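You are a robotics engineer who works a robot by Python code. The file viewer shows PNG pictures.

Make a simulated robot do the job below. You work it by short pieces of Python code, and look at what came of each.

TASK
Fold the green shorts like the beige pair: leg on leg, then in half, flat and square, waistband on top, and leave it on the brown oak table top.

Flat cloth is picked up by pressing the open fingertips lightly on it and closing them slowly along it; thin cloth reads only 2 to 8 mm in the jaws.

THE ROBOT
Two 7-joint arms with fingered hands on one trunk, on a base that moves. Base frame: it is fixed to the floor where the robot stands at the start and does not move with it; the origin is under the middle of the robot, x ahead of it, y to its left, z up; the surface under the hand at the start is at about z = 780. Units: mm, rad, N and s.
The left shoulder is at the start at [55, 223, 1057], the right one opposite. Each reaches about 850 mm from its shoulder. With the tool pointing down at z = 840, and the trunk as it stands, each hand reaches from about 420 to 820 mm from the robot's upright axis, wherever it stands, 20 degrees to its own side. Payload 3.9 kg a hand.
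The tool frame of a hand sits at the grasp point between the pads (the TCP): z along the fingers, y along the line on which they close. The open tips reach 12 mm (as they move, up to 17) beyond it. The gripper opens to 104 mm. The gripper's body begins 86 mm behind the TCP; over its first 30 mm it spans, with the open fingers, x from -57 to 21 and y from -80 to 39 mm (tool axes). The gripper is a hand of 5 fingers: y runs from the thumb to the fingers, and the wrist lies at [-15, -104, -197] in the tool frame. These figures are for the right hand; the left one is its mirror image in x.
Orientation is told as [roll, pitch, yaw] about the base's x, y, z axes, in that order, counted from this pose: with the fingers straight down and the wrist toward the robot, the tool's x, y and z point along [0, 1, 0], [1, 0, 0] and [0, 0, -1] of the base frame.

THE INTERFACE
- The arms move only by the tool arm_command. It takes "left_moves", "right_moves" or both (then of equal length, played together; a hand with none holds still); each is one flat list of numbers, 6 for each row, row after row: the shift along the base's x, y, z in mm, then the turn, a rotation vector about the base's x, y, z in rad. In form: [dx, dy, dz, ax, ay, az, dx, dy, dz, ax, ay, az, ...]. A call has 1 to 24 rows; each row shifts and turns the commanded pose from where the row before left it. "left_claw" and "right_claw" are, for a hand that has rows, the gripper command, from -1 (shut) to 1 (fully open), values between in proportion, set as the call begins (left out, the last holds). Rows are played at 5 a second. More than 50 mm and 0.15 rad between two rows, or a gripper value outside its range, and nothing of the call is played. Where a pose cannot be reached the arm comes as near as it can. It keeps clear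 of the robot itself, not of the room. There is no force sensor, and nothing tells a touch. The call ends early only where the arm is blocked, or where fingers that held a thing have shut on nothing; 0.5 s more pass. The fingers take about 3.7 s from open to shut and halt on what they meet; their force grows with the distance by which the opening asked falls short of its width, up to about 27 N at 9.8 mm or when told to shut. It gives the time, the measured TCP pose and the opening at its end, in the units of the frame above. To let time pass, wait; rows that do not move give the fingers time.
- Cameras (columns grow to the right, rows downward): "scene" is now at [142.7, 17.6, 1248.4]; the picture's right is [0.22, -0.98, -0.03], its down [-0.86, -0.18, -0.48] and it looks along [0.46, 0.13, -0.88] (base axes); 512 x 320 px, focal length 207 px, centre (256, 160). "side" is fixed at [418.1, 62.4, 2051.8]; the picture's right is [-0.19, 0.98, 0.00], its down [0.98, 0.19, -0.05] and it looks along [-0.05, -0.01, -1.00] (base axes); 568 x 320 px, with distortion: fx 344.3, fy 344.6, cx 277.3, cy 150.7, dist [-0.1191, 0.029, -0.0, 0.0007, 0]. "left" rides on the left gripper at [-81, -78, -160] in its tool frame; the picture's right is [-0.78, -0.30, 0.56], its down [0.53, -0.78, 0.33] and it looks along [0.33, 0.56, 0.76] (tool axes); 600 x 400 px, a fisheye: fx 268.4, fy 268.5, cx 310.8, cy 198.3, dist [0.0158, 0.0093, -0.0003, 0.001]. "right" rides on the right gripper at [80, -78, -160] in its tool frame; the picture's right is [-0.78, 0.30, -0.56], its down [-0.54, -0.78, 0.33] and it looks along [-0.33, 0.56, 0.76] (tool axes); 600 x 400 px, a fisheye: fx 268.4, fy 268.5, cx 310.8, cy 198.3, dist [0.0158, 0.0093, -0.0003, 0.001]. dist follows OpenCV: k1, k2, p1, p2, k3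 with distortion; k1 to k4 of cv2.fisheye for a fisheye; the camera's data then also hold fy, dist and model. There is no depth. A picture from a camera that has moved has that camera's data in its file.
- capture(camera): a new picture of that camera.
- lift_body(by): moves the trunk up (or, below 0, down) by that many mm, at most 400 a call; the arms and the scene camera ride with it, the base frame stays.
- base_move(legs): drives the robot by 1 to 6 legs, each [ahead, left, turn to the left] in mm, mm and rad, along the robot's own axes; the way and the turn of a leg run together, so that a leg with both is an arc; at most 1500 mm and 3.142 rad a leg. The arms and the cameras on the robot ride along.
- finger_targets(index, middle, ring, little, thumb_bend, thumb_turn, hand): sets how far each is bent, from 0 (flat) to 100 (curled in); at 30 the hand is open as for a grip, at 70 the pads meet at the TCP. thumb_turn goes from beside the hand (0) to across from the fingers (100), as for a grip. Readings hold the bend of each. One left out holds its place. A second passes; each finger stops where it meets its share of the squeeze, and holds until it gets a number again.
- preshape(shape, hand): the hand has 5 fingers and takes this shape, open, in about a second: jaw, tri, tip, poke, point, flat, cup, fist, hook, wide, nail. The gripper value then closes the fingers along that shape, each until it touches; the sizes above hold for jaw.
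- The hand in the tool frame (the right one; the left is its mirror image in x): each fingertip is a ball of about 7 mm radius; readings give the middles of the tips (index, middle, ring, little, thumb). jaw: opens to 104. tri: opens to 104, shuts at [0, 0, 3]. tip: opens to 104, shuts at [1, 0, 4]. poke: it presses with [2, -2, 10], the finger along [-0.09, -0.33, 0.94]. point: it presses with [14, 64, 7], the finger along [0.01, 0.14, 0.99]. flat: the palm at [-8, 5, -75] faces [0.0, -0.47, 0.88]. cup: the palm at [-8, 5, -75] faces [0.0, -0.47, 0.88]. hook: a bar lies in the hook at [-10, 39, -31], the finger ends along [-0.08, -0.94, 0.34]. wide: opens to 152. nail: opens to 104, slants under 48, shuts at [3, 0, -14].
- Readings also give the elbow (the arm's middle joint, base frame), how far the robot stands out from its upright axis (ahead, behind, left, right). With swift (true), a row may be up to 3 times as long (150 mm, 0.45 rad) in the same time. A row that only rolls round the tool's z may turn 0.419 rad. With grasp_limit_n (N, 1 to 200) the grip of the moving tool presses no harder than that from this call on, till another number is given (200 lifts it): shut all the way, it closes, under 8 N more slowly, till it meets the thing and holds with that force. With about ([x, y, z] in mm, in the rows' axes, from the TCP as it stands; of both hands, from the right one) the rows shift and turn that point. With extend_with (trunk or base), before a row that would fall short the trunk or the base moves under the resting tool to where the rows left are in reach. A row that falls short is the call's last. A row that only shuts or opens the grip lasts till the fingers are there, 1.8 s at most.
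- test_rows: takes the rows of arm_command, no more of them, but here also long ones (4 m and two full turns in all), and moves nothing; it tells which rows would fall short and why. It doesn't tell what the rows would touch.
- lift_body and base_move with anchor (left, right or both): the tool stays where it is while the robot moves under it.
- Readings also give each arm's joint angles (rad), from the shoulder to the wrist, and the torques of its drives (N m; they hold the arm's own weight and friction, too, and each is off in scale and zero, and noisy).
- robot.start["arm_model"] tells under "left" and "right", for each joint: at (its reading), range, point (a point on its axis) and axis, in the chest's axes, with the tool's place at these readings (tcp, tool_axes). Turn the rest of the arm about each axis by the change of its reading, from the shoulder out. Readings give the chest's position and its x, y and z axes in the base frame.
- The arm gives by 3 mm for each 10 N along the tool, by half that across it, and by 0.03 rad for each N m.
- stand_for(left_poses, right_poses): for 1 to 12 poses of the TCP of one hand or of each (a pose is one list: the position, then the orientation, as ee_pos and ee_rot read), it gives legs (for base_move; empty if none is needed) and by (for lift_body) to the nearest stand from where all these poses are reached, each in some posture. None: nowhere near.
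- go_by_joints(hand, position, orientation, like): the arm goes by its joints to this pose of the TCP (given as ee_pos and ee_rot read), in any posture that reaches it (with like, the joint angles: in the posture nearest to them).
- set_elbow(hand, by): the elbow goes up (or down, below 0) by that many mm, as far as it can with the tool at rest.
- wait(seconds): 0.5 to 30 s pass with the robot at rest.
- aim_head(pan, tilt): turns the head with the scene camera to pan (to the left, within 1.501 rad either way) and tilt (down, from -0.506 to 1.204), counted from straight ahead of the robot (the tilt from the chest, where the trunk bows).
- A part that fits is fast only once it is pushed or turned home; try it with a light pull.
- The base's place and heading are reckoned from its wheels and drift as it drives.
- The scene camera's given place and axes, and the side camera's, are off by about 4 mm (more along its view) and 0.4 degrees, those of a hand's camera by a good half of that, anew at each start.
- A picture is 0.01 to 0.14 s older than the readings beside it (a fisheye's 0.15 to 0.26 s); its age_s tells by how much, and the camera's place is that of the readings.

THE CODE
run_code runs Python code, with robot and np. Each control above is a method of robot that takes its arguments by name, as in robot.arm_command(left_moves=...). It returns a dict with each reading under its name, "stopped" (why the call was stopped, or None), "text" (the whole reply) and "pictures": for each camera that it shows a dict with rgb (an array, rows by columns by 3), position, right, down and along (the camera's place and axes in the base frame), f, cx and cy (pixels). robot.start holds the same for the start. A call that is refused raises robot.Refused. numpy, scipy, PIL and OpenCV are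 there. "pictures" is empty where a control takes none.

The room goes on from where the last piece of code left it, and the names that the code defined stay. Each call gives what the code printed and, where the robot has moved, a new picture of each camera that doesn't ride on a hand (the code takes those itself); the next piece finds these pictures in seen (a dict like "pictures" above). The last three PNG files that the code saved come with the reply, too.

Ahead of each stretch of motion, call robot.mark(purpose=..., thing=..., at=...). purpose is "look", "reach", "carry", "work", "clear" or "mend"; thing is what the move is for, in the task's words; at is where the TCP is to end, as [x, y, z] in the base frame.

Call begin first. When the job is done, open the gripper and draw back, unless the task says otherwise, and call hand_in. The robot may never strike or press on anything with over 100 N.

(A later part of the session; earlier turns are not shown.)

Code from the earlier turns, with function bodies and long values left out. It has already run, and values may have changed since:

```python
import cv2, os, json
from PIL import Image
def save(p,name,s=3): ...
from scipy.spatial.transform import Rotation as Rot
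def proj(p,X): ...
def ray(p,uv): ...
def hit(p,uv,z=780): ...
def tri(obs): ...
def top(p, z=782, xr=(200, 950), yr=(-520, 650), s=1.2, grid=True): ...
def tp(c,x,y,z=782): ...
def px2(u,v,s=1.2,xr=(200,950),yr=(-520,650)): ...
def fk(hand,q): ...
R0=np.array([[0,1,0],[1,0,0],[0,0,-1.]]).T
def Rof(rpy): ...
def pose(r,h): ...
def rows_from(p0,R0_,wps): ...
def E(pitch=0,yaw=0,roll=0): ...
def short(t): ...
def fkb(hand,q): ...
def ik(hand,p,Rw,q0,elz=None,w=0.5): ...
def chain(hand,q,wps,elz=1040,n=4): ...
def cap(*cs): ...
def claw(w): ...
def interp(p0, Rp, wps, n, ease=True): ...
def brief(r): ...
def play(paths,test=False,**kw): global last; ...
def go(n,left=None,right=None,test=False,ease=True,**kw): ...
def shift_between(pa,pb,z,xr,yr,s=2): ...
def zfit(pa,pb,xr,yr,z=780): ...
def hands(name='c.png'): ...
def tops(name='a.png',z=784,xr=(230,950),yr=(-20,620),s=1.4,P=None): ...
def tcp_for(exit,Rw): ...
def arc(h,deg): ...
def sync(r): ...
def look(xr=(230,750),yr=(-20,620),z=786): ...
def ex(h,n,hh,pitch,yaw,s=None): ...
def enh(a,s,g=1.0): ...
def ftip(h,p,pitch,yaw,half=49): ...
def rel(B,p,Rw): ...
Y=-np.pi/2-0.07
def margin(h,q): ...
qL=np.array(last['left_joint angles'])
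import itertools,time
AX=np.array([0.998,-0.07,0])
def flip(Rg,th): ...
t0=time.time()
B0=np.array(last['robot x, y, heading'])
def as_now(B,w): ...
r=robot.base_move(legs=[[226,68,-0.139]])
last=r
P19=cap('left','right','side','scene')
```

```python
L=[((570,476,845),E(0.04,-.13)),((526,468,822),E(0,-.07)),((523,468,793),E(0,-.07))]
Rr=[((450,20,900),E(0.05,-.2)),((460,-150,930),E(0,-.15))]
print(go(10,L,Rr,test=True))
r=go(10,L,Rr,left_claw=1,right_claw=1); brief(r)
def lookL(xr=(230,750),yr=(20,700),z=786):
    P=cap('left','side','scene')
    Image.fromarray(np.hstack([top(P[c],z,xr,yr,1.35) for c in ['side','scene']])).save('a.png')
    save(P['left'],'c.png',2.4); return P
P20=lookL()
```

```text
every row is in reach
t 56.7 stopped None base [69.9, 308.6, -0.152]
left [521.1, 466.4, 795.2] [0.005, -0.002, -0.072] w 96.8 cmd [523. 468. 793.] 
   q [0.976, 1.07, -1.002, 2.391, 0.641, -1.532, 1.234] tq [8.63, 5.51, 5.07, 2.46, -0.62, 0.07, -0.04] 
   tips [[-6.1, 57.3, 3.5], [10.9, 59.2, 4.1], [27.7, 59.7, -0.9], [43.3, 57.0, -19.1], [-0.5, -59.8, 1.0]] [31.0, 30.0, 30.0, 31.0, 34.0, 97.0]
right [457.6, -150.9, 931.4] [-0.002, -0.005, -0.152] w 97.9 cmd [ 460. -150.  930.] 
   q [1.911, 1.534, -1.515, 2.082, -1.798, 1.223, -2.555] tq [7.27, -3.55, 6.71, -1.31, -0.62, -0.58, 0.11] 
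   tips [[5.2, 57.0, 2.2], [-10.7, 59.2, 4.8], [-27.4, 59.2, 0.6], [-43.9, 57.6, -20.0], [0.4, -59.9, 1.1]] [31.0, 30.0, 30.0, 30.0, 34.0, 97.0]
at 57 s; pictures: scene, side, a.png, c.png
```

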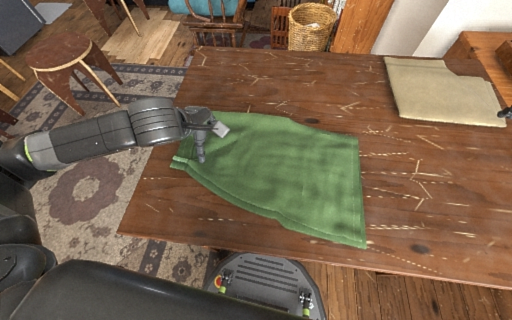

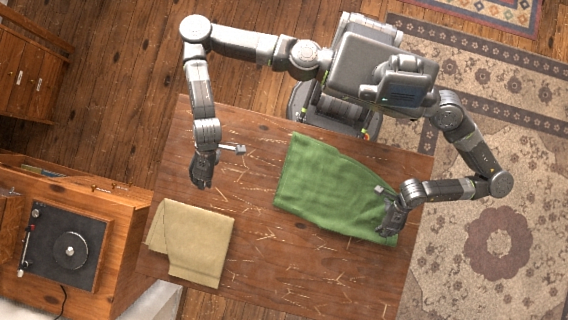

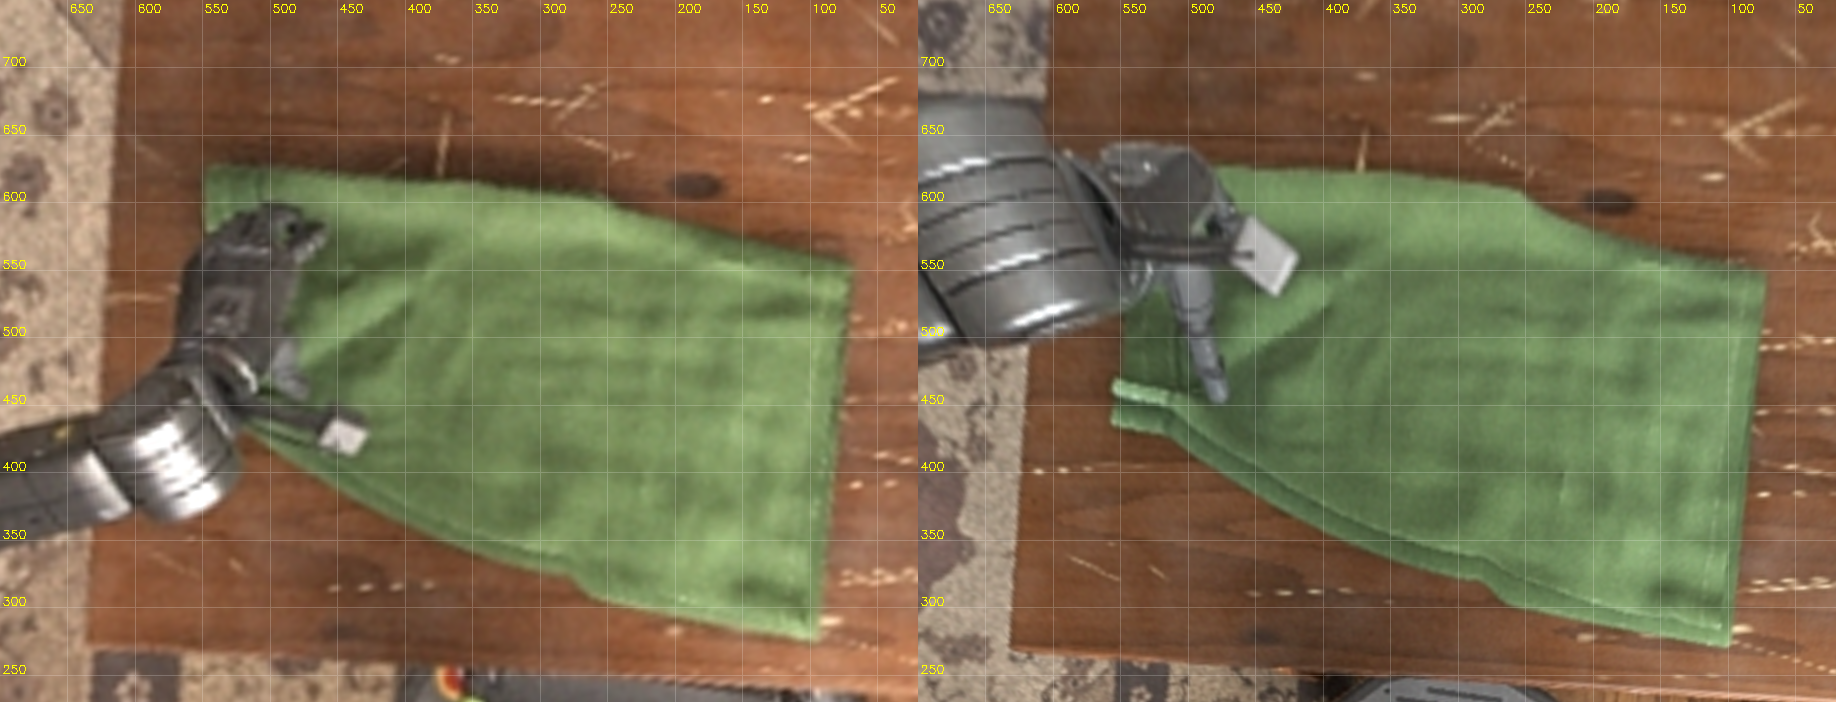

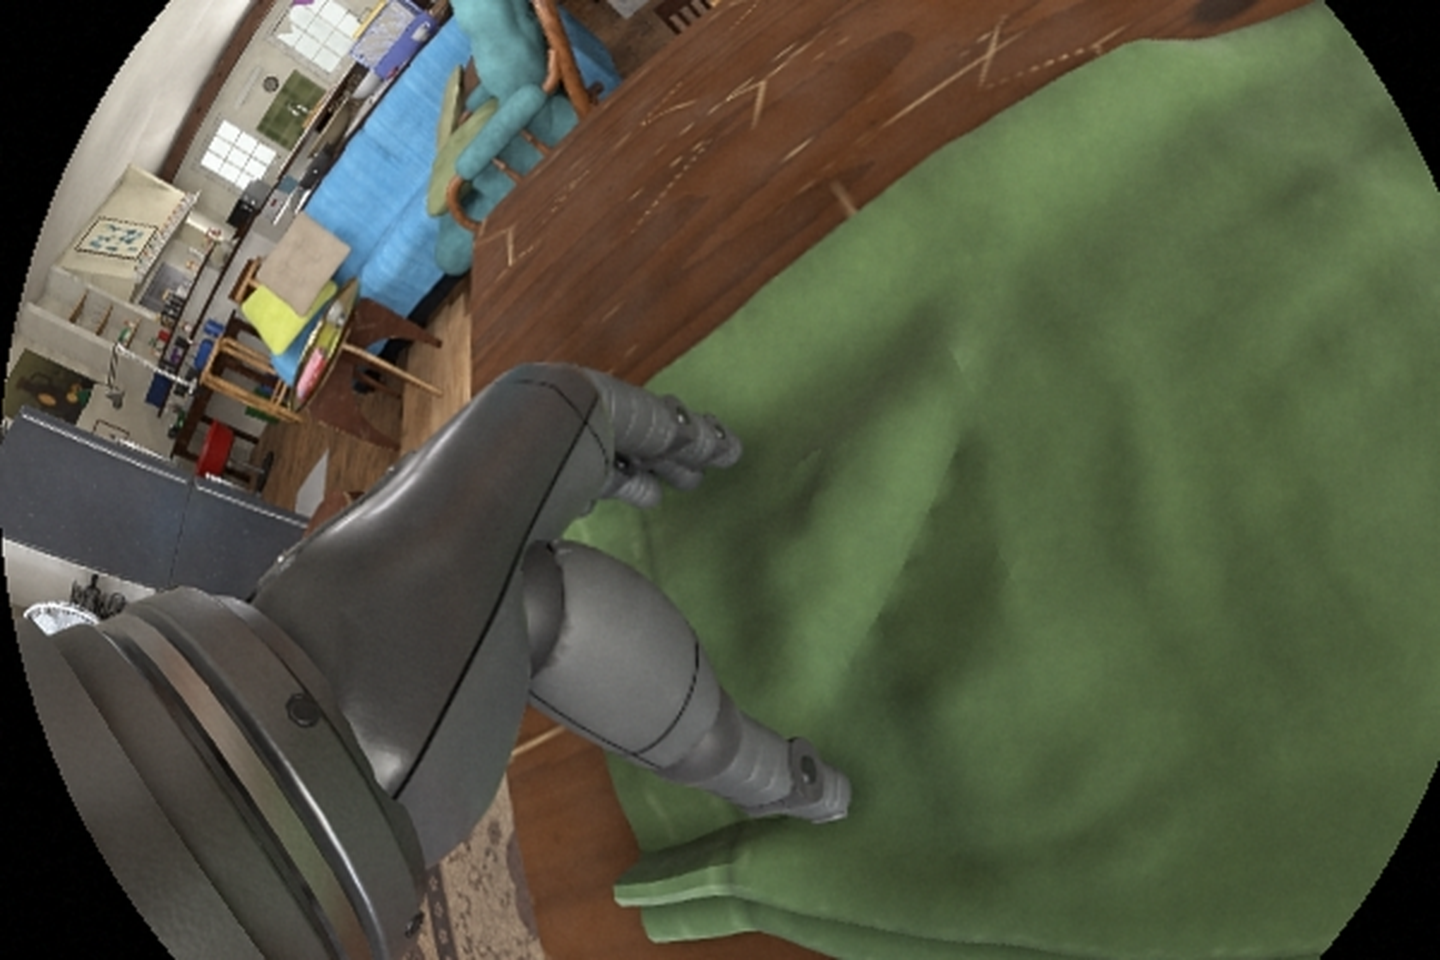

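```python
robot.mark(purpose="work",thing="green shorts",at=[531,582,792])
Rd=E(-.02,-.07); d=np.array([0.07,0.9975,0]); p0=np.array([523,468,790.])
r=play({'left':[(p0,Rd),(p0+d*3,Rd),(p0+d*10,Rd),(p0+d*20,Rd),(p0+d*30,Rd),(p0+d*38,Rd)]}); brief(r)
P21=lookL()
```

```text
t 59.0 stopped None base [69.9, 308.6, -0.152]
left [523.5, 502.5, 793.9] [-0.002, -0.026, -0.073] w 94.7 cmd [525.7 505.9 790. ] 
   q [0.915, 1.229, -0.967, 2.4, 0.654, -1.368, 1.206] tq [5.97, 7.9, 4.09, 1.25, -0.54, -0.43, -0.08] 
   tips [[-6.1, 57.3, 3.5], [11.0, 59.9, 3.7], [27.4, 60.0, -0.1], [43.3, 57.0, -19.1], [0.2, -56.8, 1.0]] [31.0, 29.0, 30.0, 31.0, 38.0, 97.0]
right [457.5, -151.0, 931.4] [-0.002, -0.005, -0.152] w 97.9 cmd [ 460. -150.  930.] 
   q [1.911, 1.534, -1.515, 2.082, -1.798, 1.223, -2.555] tq [7.78, -3.1, 6.63, -1.45, -0.57, -0.61, 0.07] 
   tips [[5.2, 57.0, 2.2], [-10.7, 59.2, 4.8], [-27.4, 59.2, 0.6], [-43.9, 57.6, -20.0], [0.4, -59.9, 1.1]] [31.0, 30.0, 30.0, 30.0, 34.0, 97.0]
at 60 s; pictures: scene, side, a.png, c.png
```

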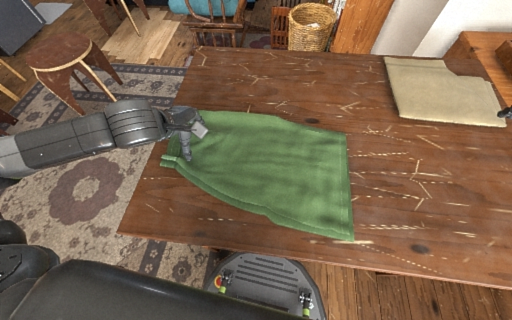

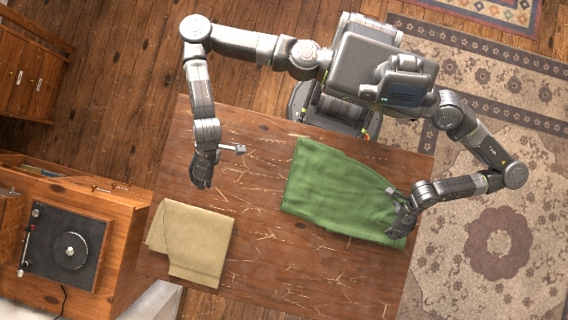

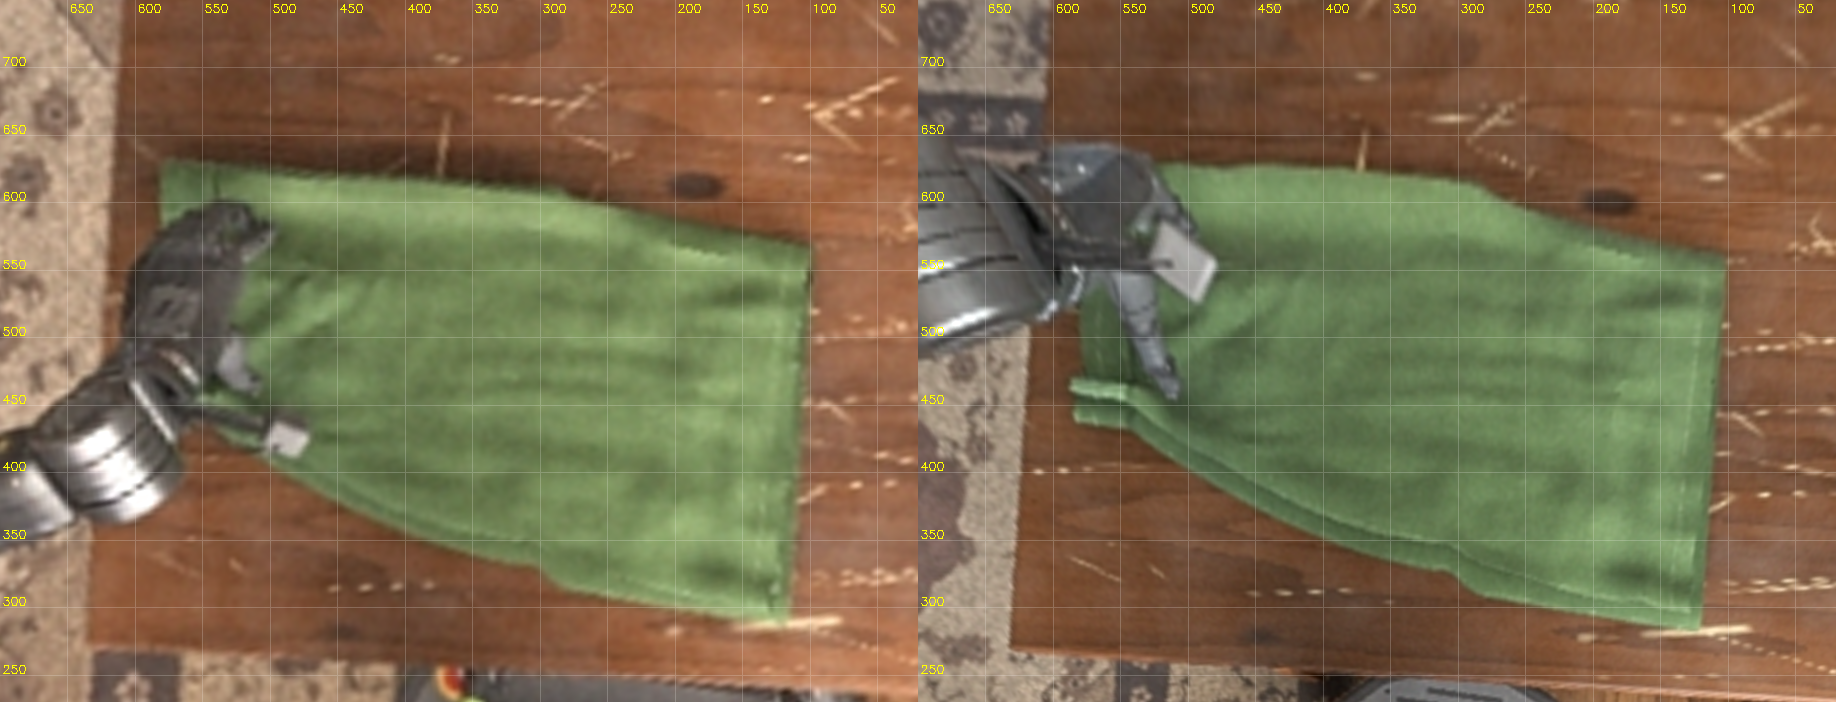

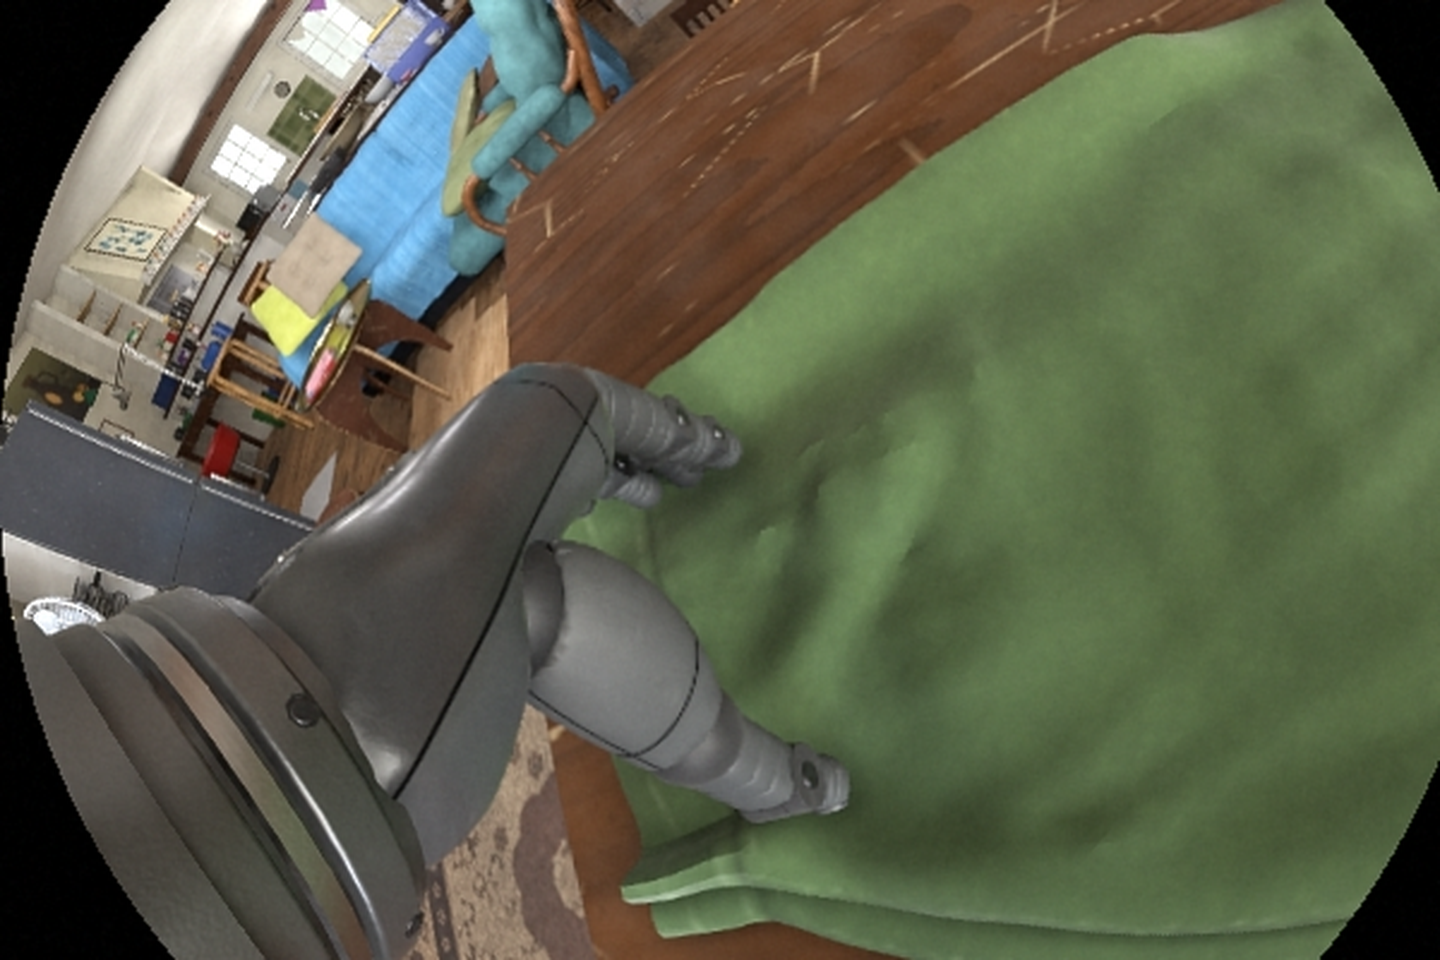

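```python
r=play({'left':[(p0+d*s+np.array([0,0,.5]),Rd) for s in [46,58,72,86,99,110,116,118]]+[(p0+d*118+np.array([0,0,9]),Rd),(p0+d*121+np.array([0,0,30]),Rd),(p0+d*132+np.array([2,0,52]),E(-.05,-.2))]}); brief(r)
P22=lookL(yr=(80,760))
```

```text
t 64.2 stopped None base [69.9, 308.6, -0.152]
left [531.6, 599.1, 843.9] [0.0, -0.054, -0.202] w 98.1 cmd [534.2 599.7 842. ] 
   q [0.892, 1.672, -0.867, 2.32, 1.03, -0.894, 0.843] tq [6.12, 8.95, 6.76, 0.49, -0.48, 0.7, -0.02] 
   tips [[-6.1, 57.3, 3.5], [10.7, 58.8, 4.2], [27.4, 60.0, -0.1], [43.3, 57.0, -19.1], [0.0, -59.3, 2.1]] [31.0, 30.0, 30.0, 31.0, 33.0, 97.0]
right [457.5, -150.0, 932.0] [-0.002, -0.005, -0.152] w 97.9 cmd [ 460. -150.  930.] 
   q [1.911, 1.532, -1.515, 2.082, -1.798, 1.223, -2.555] tq [7.39, -3.01, 6.76, -1.34, -0.57, -0.6, 0.08] 
   tips [[5.2, 57.0, 2.2], [-10.7, 59.2, 4.8], [-27.4, 59.2, 0.6], [-43.9, 57.6, -20.0], [0.4, -59.9, 1.1]] [31.0, 30.0, 30.0, 30.0, 34.0, 97.0]
at 65 s; pictures: scene, side, a.png, c.png
```

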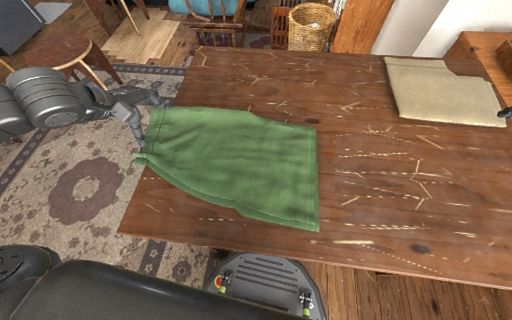

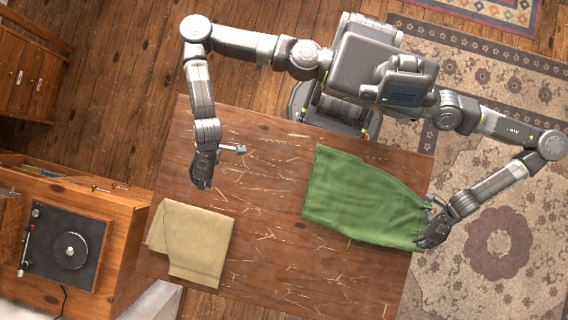

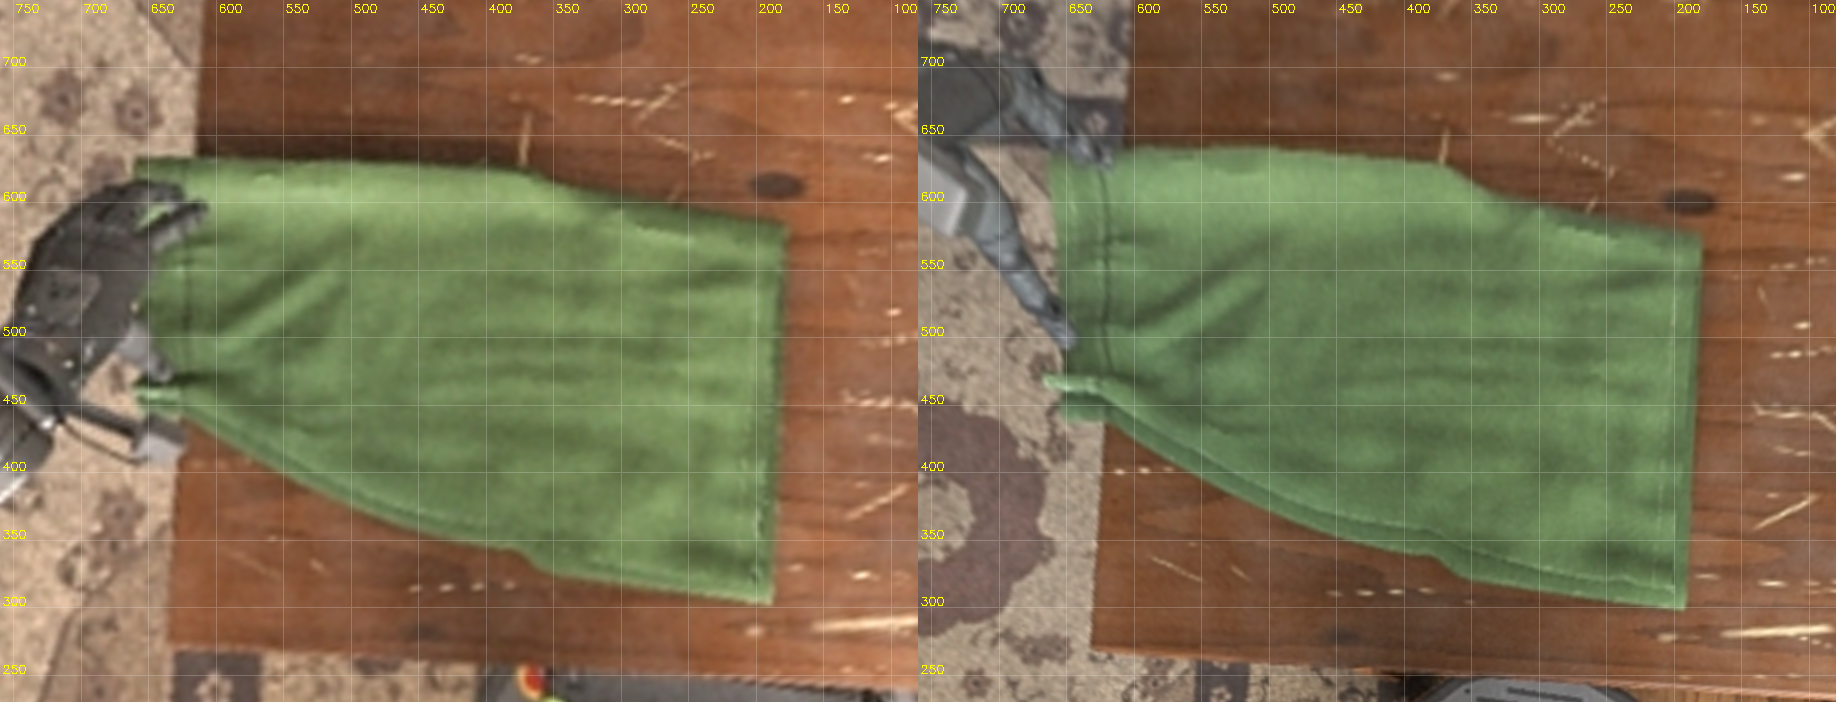

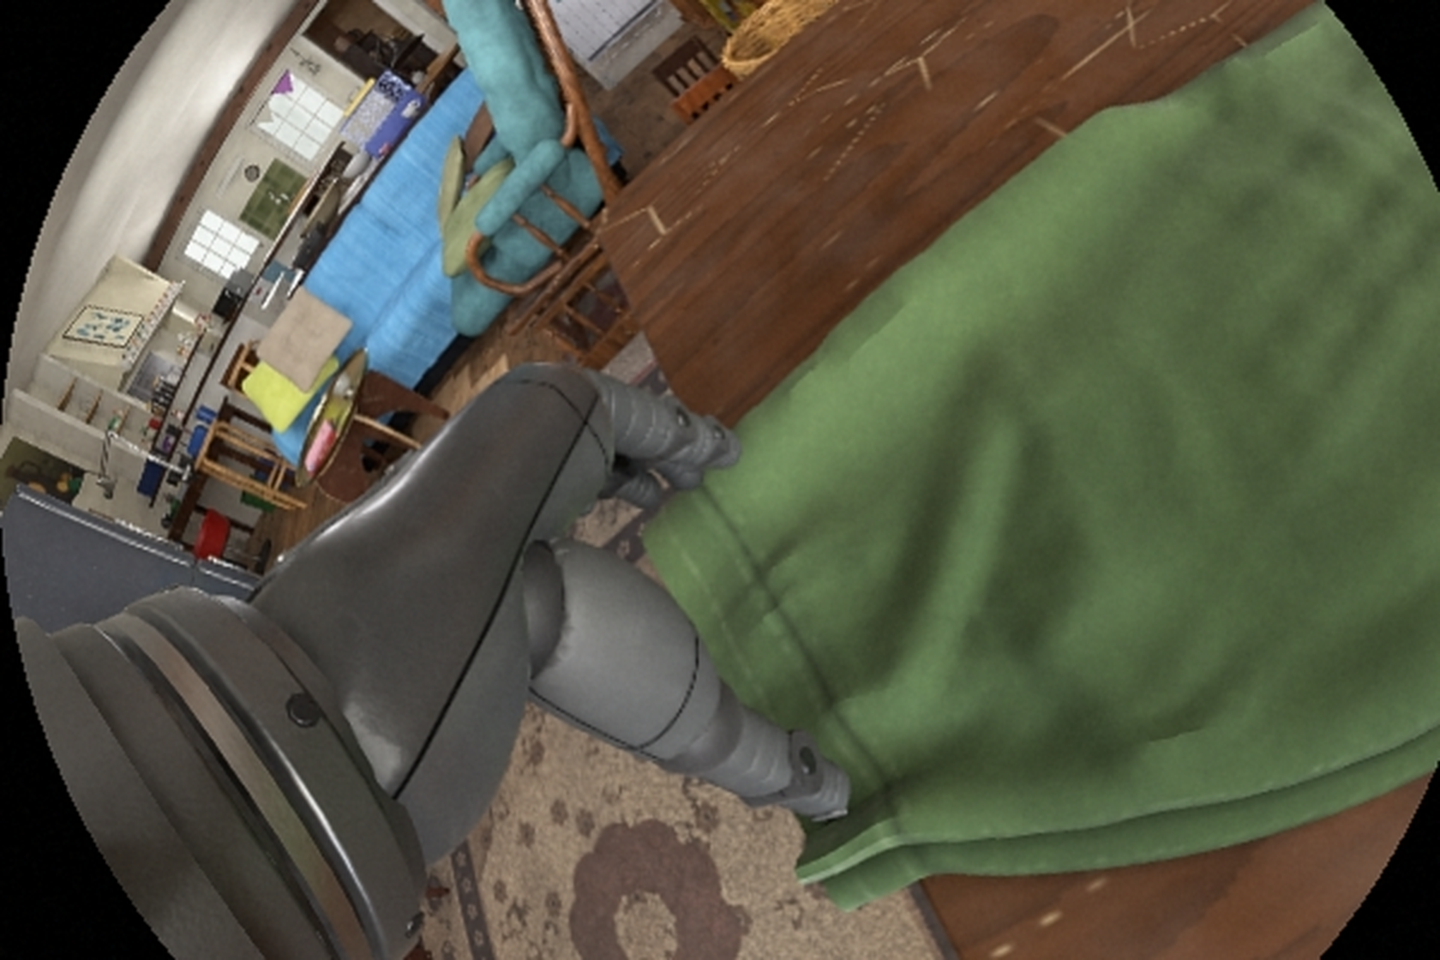

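```python
Y=-np.pi/2-0.04; Rg=E(-.8,Y)
L=[((538,650,852),E(-.2,-.75)),((538,690,830),E(-.55,-1.35)),((535,692,790),Rg)]
print(go(14,L,test=True))
robot.mark(purpose="reach",thing="green shorts",at=[533,636,785])
r=go(14,L,left_claw=claw(64)); brief(r); print(r['left_elbow'])
P23=lookL(yr=(80,760))
```

```text
every row is in reach
Traceback (most recent call last):
  File "code39", line 6, in <module>
    r=go(14,L,left_claw=claw(64)); brief(r); print(r['left_elbow'])
  File "code11", line 29, in go
    return play(paths,test,**kw)
  File "code11", line 21, in play
    r=robot.arm_command(**a,**kw); last=r
Refused: row 7 steps farther than a row can; nothing moved
at 67 s; pictures: scene, side
```

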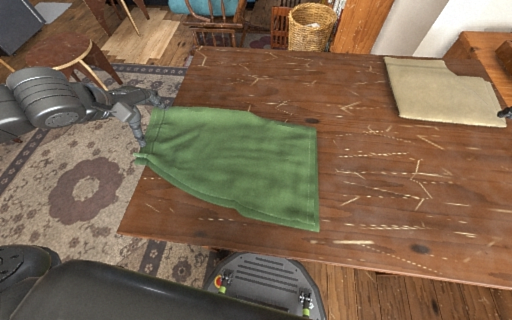

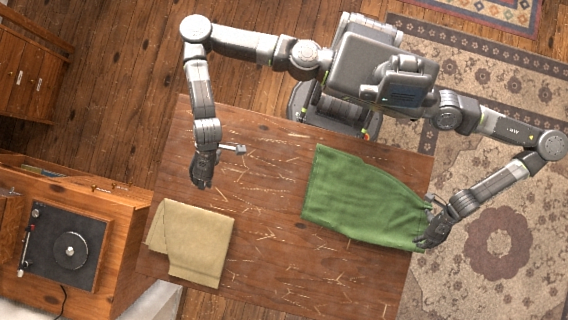

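```python
r=go(17,L,left_claw=claw(64)); brief(r); print(r['left_elbow'])
P23=lookL(yr=(80,760))
```

```text
t 75.3 stopped None base [69.9, 308.6, -0.152]
left [532.6, 691.6, 791.3] [-0.003, -0.805, -1.606] w 64.3 cmd [535. 692. 790.] 
   q [0.646, 1.15, -0.572, 0.862, -0.475, 1.866, 1.248] tq [9.84, 14.14, 4.9, 2.41, 0.92, 0.35, 0.04] 
   tips [[-5.8, 39.6, 3.8], [12.2, 38.8, 4.7], [26.9, 38.9, -0.1], [42.9, 42.3, -12.1], [0.5, -39.8, 3.2]] [45.0, 45.0, 46.0, 46.0, 45.0, 99.0]
right [458.2, -149.7, 931.8] [-0.004, -0.005, -0.152] w 97.9 cmd [ 460. -150.  930.] 
   q [1.911, 1.532, -1.515, 2.082, -1.798, 1.223, -2.555] tq [7.6, -3.34, 6.58, -1.42, -0.57, -0.61, 0.08] 
   tips [[5.2, 57.0, 2.2], [-10.7, 59.2, 4.8], [-27.4, 59.2, 0.6], [-43.9, 57.6, -20.0], [0.4, -59.9, 1.1]] [31.0, 30.0, 30.0, 30.0, 34.0, 97.0]
[284.0, 799.0, 940.0]
at 76 s; pictures: scene, side, a.png, c.png
```

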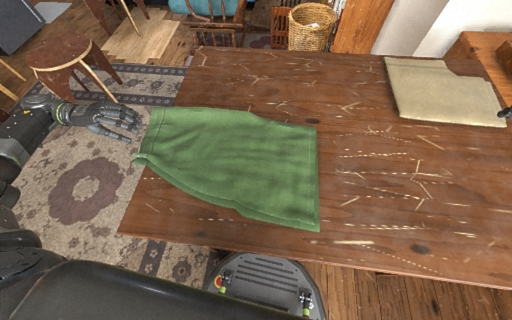

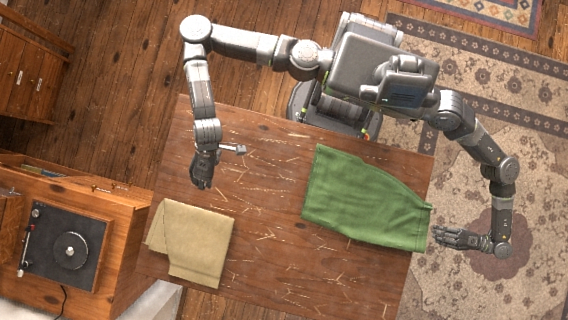

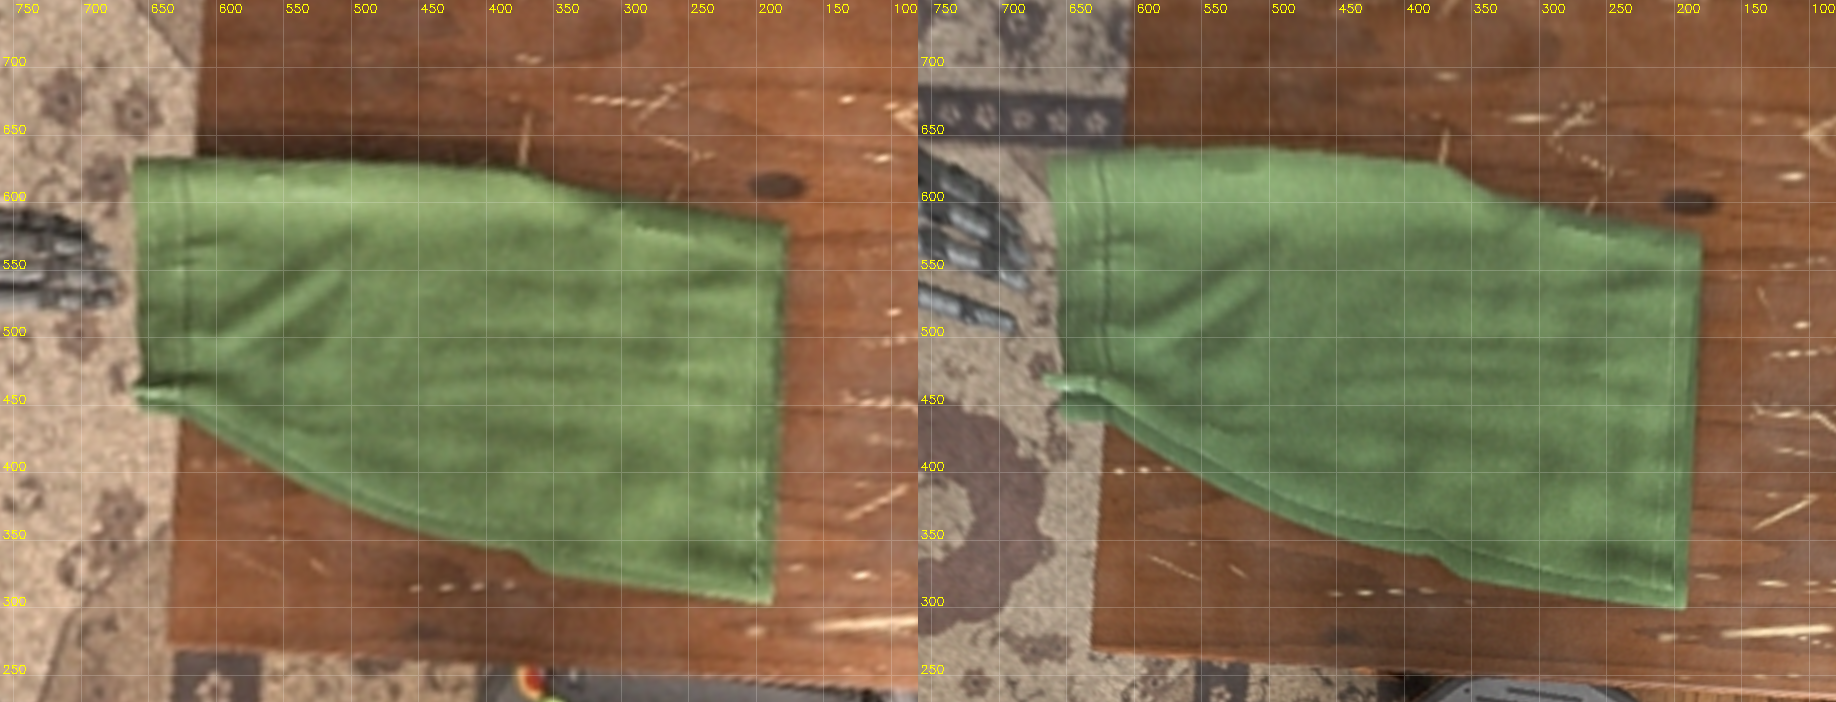

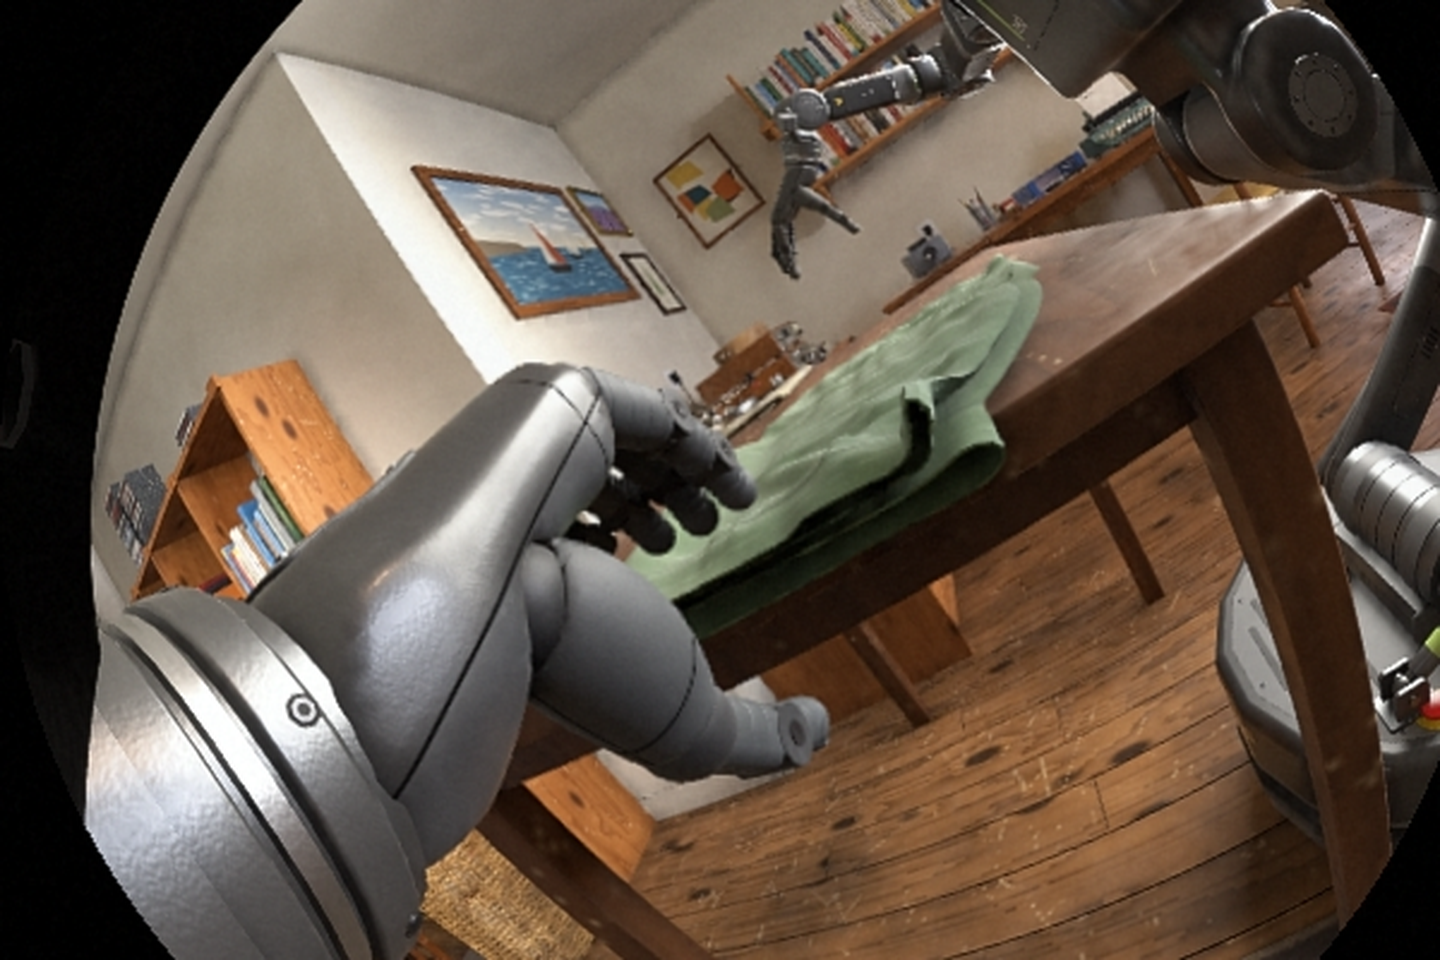

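```python
def wall(p,y,xr=(400,660),zr=(730,840),s=6):
    H=int((zr[1]-zr[0])*s);W=int((xr[1]-xr[0])*s)
    X,Zz=np.meshgrid(xr[1]-(np.arange(W)+.5)/s,zr[1]-(np.arange(H)+.5)/s)
    uv=proj(p,np.stack([X,np.full_like(X,y),Zz],-1)).astype(np.float32)
    im=cv2.remap(p['rgb'],uv[...,0],uv[...,1],cv2.INTER_CUBIC); im=(255*(im/255.)**0.6).astype(np.uint8)
    for z in range(zr[0],zr[1],10):
        r_=int((zr[1]-z)*s); cv2.line(im,(0,r_),(25,r_),(255,255,0),1); cv2.line(im,(W-25,r_),(W,r_),(255,255,0),1); cv2.putText(im,str(z),(W-65,r_+4),0,.45,(255,255,0),1)
    for x in range(xr[0],xr[1],20): cv2.putText(im,str(x),(int((xr[1]-x)*s)-12,14),0,.45,(255,255,0),1)
    return im
Image.fromarray(np.vstack([wall(P23['left'],653),wall(P23['left'],616)])).save('a.png')
print(P23['left']['position'])
for pe in [.5,.7]:
    wl=[((533,640,785),Rg),((533,632,800),Rg),((532,590,900),E(-.45,Y)),((527,500,975),E(-.15,Y)),((523,410,1000),E(0.1,Y)),((518,270,900),E(.45,Y)),((514,180,820),E(pe,Y)),((512,135,835),E(pe,Y)),((512,130,920),E(.4,Y))]
    print(play({'left':[(np.array(p,float),R) for p,R in wl]},test=True))
    o=chain('left',np.array(last['left_joint angles']),[rel(last['robot x, y, heading'],*w) for w in wl],n=3)
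    for x in o: print('   ',x[0],round(x[1]),x[2].round())
```

```text
[458.6 863.4 846. ]
every row is in reach
    [ 1.71  1.21 -2.38  1.09  0.24  1.62  0.83] 0 [ 181.  528. 1040.]
    [ 1.69  1.27 -2.24  1.16  0.16  1.58  0.92] 0 [ 165.  534. 1040.]
    [ 1.3   1.46 -1.17  1.6  -0.53  1.34  1.66] 0 [ 107.  549. 1041.]
    [ 1.5   1.23 -0.98  1.83 -0.96  1.41  2.33] 0 [ 178.  529. 1040.]
    [ 1.6   0.83 -0.9   1.84 -1.26  1.65  2.76] 0 [ 286.  457. 1040.]
    [ 1.66  0.34 -1.27  1.66 -1.59  1.66  3.  ] 0 [ 369.  315. 1040.]
    [ 1.63  0.06 -1.48  1.39 -1.67  1.49  3.  ] 1 [ 380.  226. 1025.]
    [ 1.67 -0.08 -1.48  1.22 -1.63  1.49  2.98] 0 [ 378.  179. 1040.]
    [ 1.65 -0.09 -1.17  1.25 -1.74  1.69  2.98] 0 [ 378.  179. 1040.]
every row is in reach
    [ 1.71  1.21 -2.38  1.09  0.24  1.62  0.83] 0 [ 181.  528. 1040.]
    [ 1.69  1.27 -2.24  1.16  0.16  1.58  0.92] 0 [ 165.  534. 1040.]
    [ 1.3   1.46 -1.17  1.6  -0.53  1.34  1.66] 0 [ 107.  549. 1041.]
    [ 1.5   1.23 -0.98  1.83 -0.96  1.41  2.33] 0 [ 178.  529. 1040.]
    [ 1.6   0.83 -0.9   1.84 -1.26  1.65  2.76] 0 [ 286.  457. 1040.]
    [ 1.66  0.34 -1.27  1.66 -1.59  1.66  3.  ] 0 [ 369.  315. 1040.]
    [ 1.68 -0.08 -1.56  1.22 -1.64  1.62  2.98] 1 [ 378.  181. 1040.]
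    [ 1.67 -0.24 -1.49  1.01 -1.68  1.67  2.92] 0 [ 367.  129. 1040.]
    [ 1.65 -0.09 -1.17  1.25 -1.74  1.69  2.98] 0 [ 378.  179. 1040.]
at 78 s; pictures: scene, side, a.png
```

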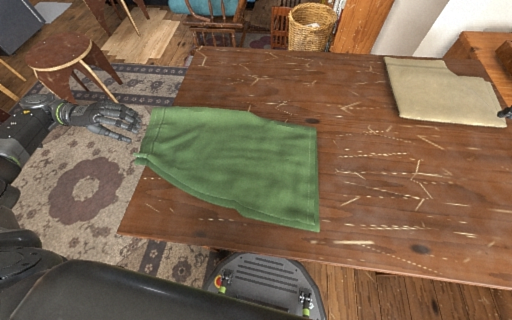

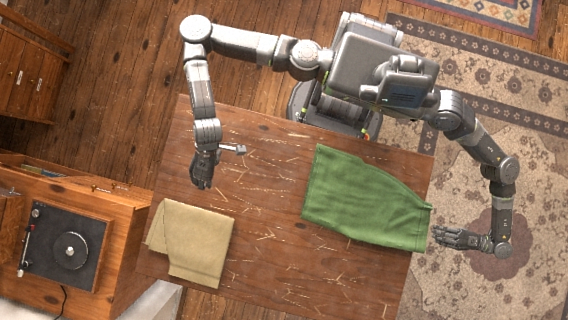

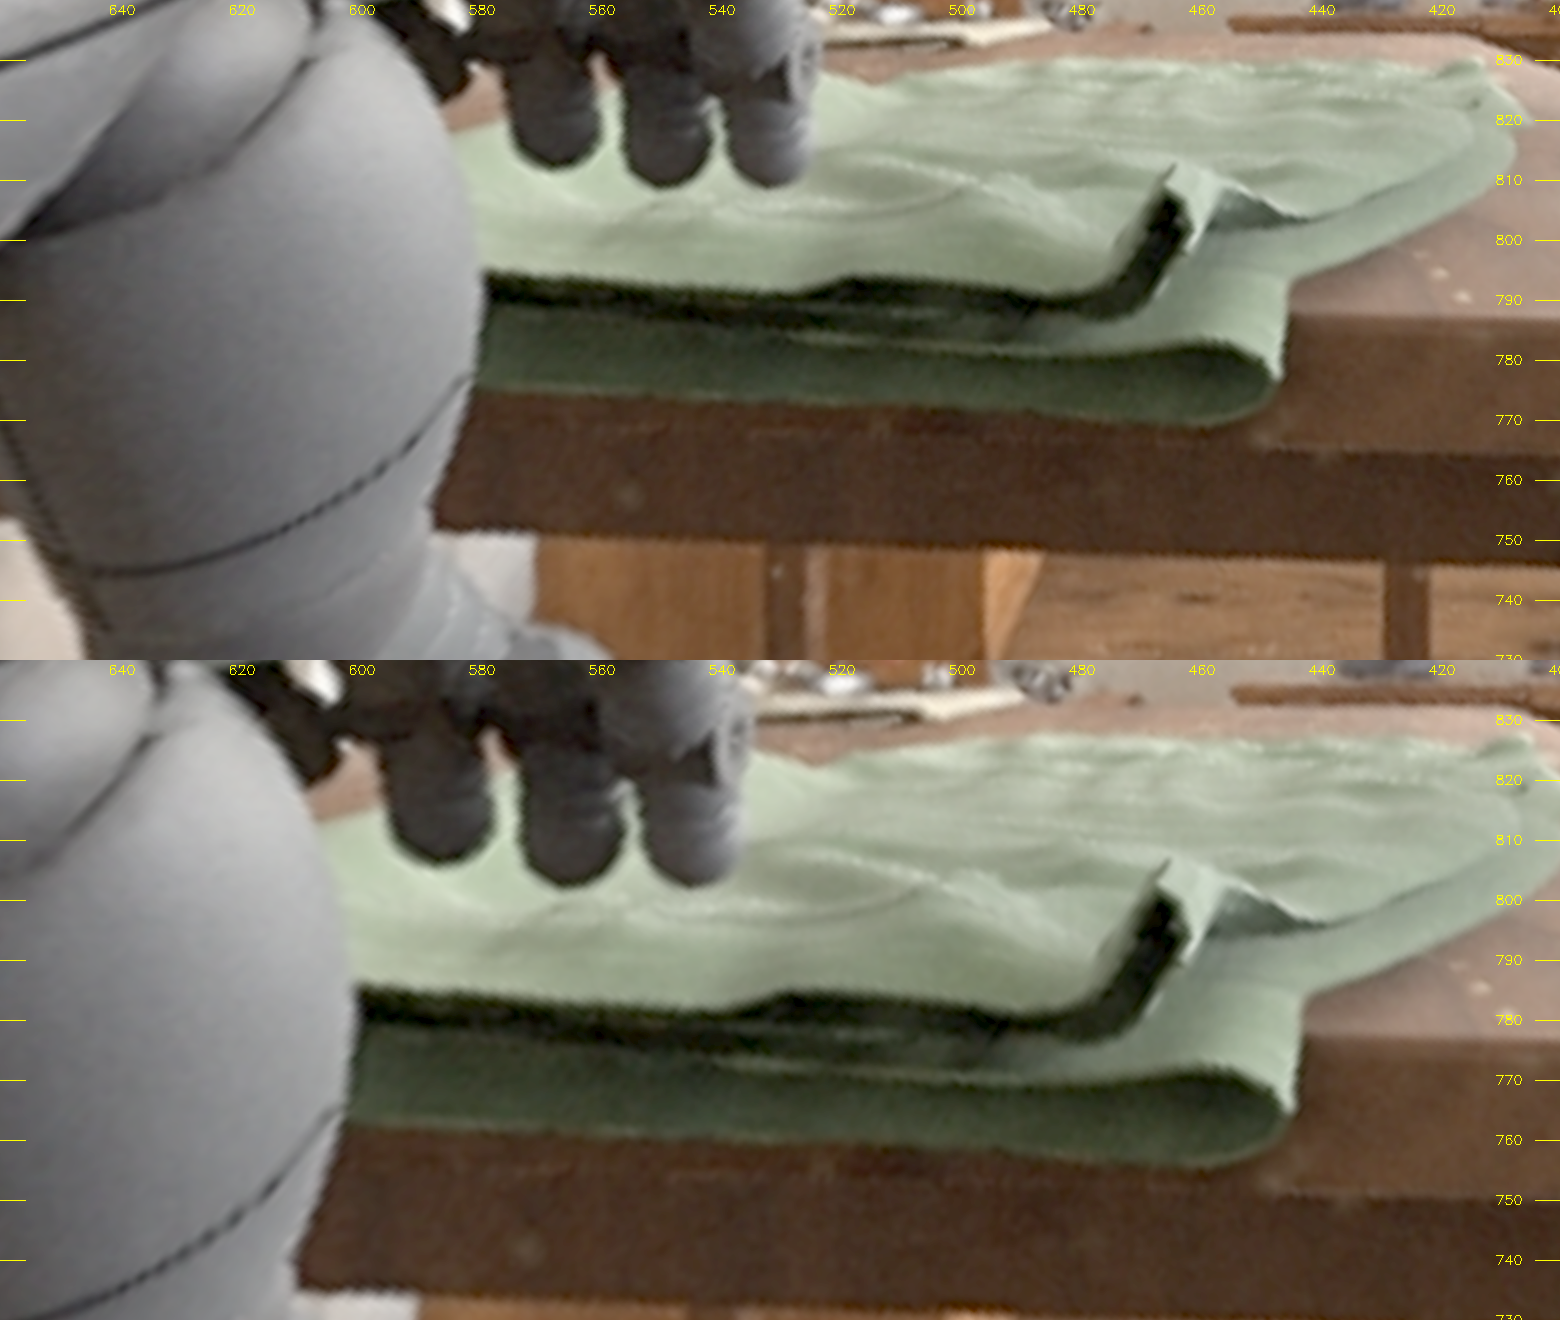

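```python
def thumb_at(p,Rw,half): return np.array(p,float)-(Rw.as_matrix()@R0)@np.array([0,-half,3.])
L=[(thumb_at((535,680,754),Rg,39.8),Rg),(thumb_at((533,645,754),Rg,39.8),Rg),(thumb_at((532,631,756),Rg,39.8),Rg)]
print(L[-1][0])
r=go(7,L); brief(r)
def zoomL(name='b.png'):
    P=cap('left'); a=P['left']['rgb'][120:340,210:470]; save((255*(a/255.)**0.7).astype(np.uint8),name,5); return P
zoomL('a.png')
L=[(thumb_at((532,630,779),Rg,23),Rg)]
print(L[-1][0])
r=go(6,L,ease=False,left_claw=claw(31)); brief(r); P24=zoomL()
```

```text
[530.98 605.44 786.64]
t 82.2 stopped None base [69.9, 308.6, -0.152]
left [529.2, 604.9, 787.8] [-0.005, -0.801, -1.604] w 64.5 cmd [531.  605.4 786.6] 
   q [0.496, 1.196, -0.557, 1.246, -0.405, 1.539, 1.29] tq [9.12, 12.37, 6.42, 2.13, 1.09, 0.49, -0.09] 
   tips [[-5.8, 39.6, 3.8], [12.2, 38.8, 4.7], [26.9, 38.9, -0.1], [42.9, 42.3, -12.1], [0.5, -39.8, 3.2]] [45.0, 45.0, 46.0, 46.0, 45.0, 99.0]
right [458.1, -149.9, 931.7] [-0.002, -0.005, -0.152] w 97.9 cmd [ 460. -150.  930.] 
   q [1.911, 1.532, -1.515, 2.082, -1.798, 1.223, -2.555] tq [7.57, -2.9, 6.66, -1.45, -0.56, -0.64, 0.07] 
   tips [[5.2, 57.0, 2.2], [-10.7, 59.2, 4.8], [-27.4, 59.2, 0.6], [-43.9, 57.6, -20.0], [0.4, -59.9, 1.1]] [31.0, 30.0, 30.0, 30.0, 34.0, 97.0]
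[531.45 616.14 797.59]
t 84.7 stopped None base [69.9, 308.6, -0.152]
left [529.6, 615.6, 798.5] [-0.004, -0.803, -1.604] w 29.6 cmd [531.4 616.1 797.6] 
   q [0.503, 1.215, -0.548, 1.23, -0.393, 1.567, 1.299] tq [9.27, 12.56, 6.34, 2.4, 1.01, 0.36, -0.01] 
   tips [[-6.2, 22.6, 4.0], [11.7, 21.8, 3.9], [27.9, 22.9, -0.3], [42.1, 25.1, -11.4], [-0.4, -22.9, 2.4]] [58.0, 58.0, 58.0, 58.0, 58.0, 100.0]
right [458.1, -149.9, 931.8] [-0.002, -0.005, -0.152] w 97.9 cmd [ 460. -150.  930.] 
   q [1.911, 1.532, -1.515, 2.082, -1.798, 1.223, -2.555] tq [7.74, -3.04, 6.7, -1.31, -0.57, -0.64, 0.07] 
   tips [[5.2, 57.0, 2.2], [-10.7, 59.2, 4.8], [-27.4, 59.2, 0.6], [-43.9, 57.6, -20.0], [0.4, -59.9, 1.1]] [31.0, 30.0, 30.0, 30.0, 34.0, 97.0]
at 85 s; pictures: scene, side, a.png, b.png
```

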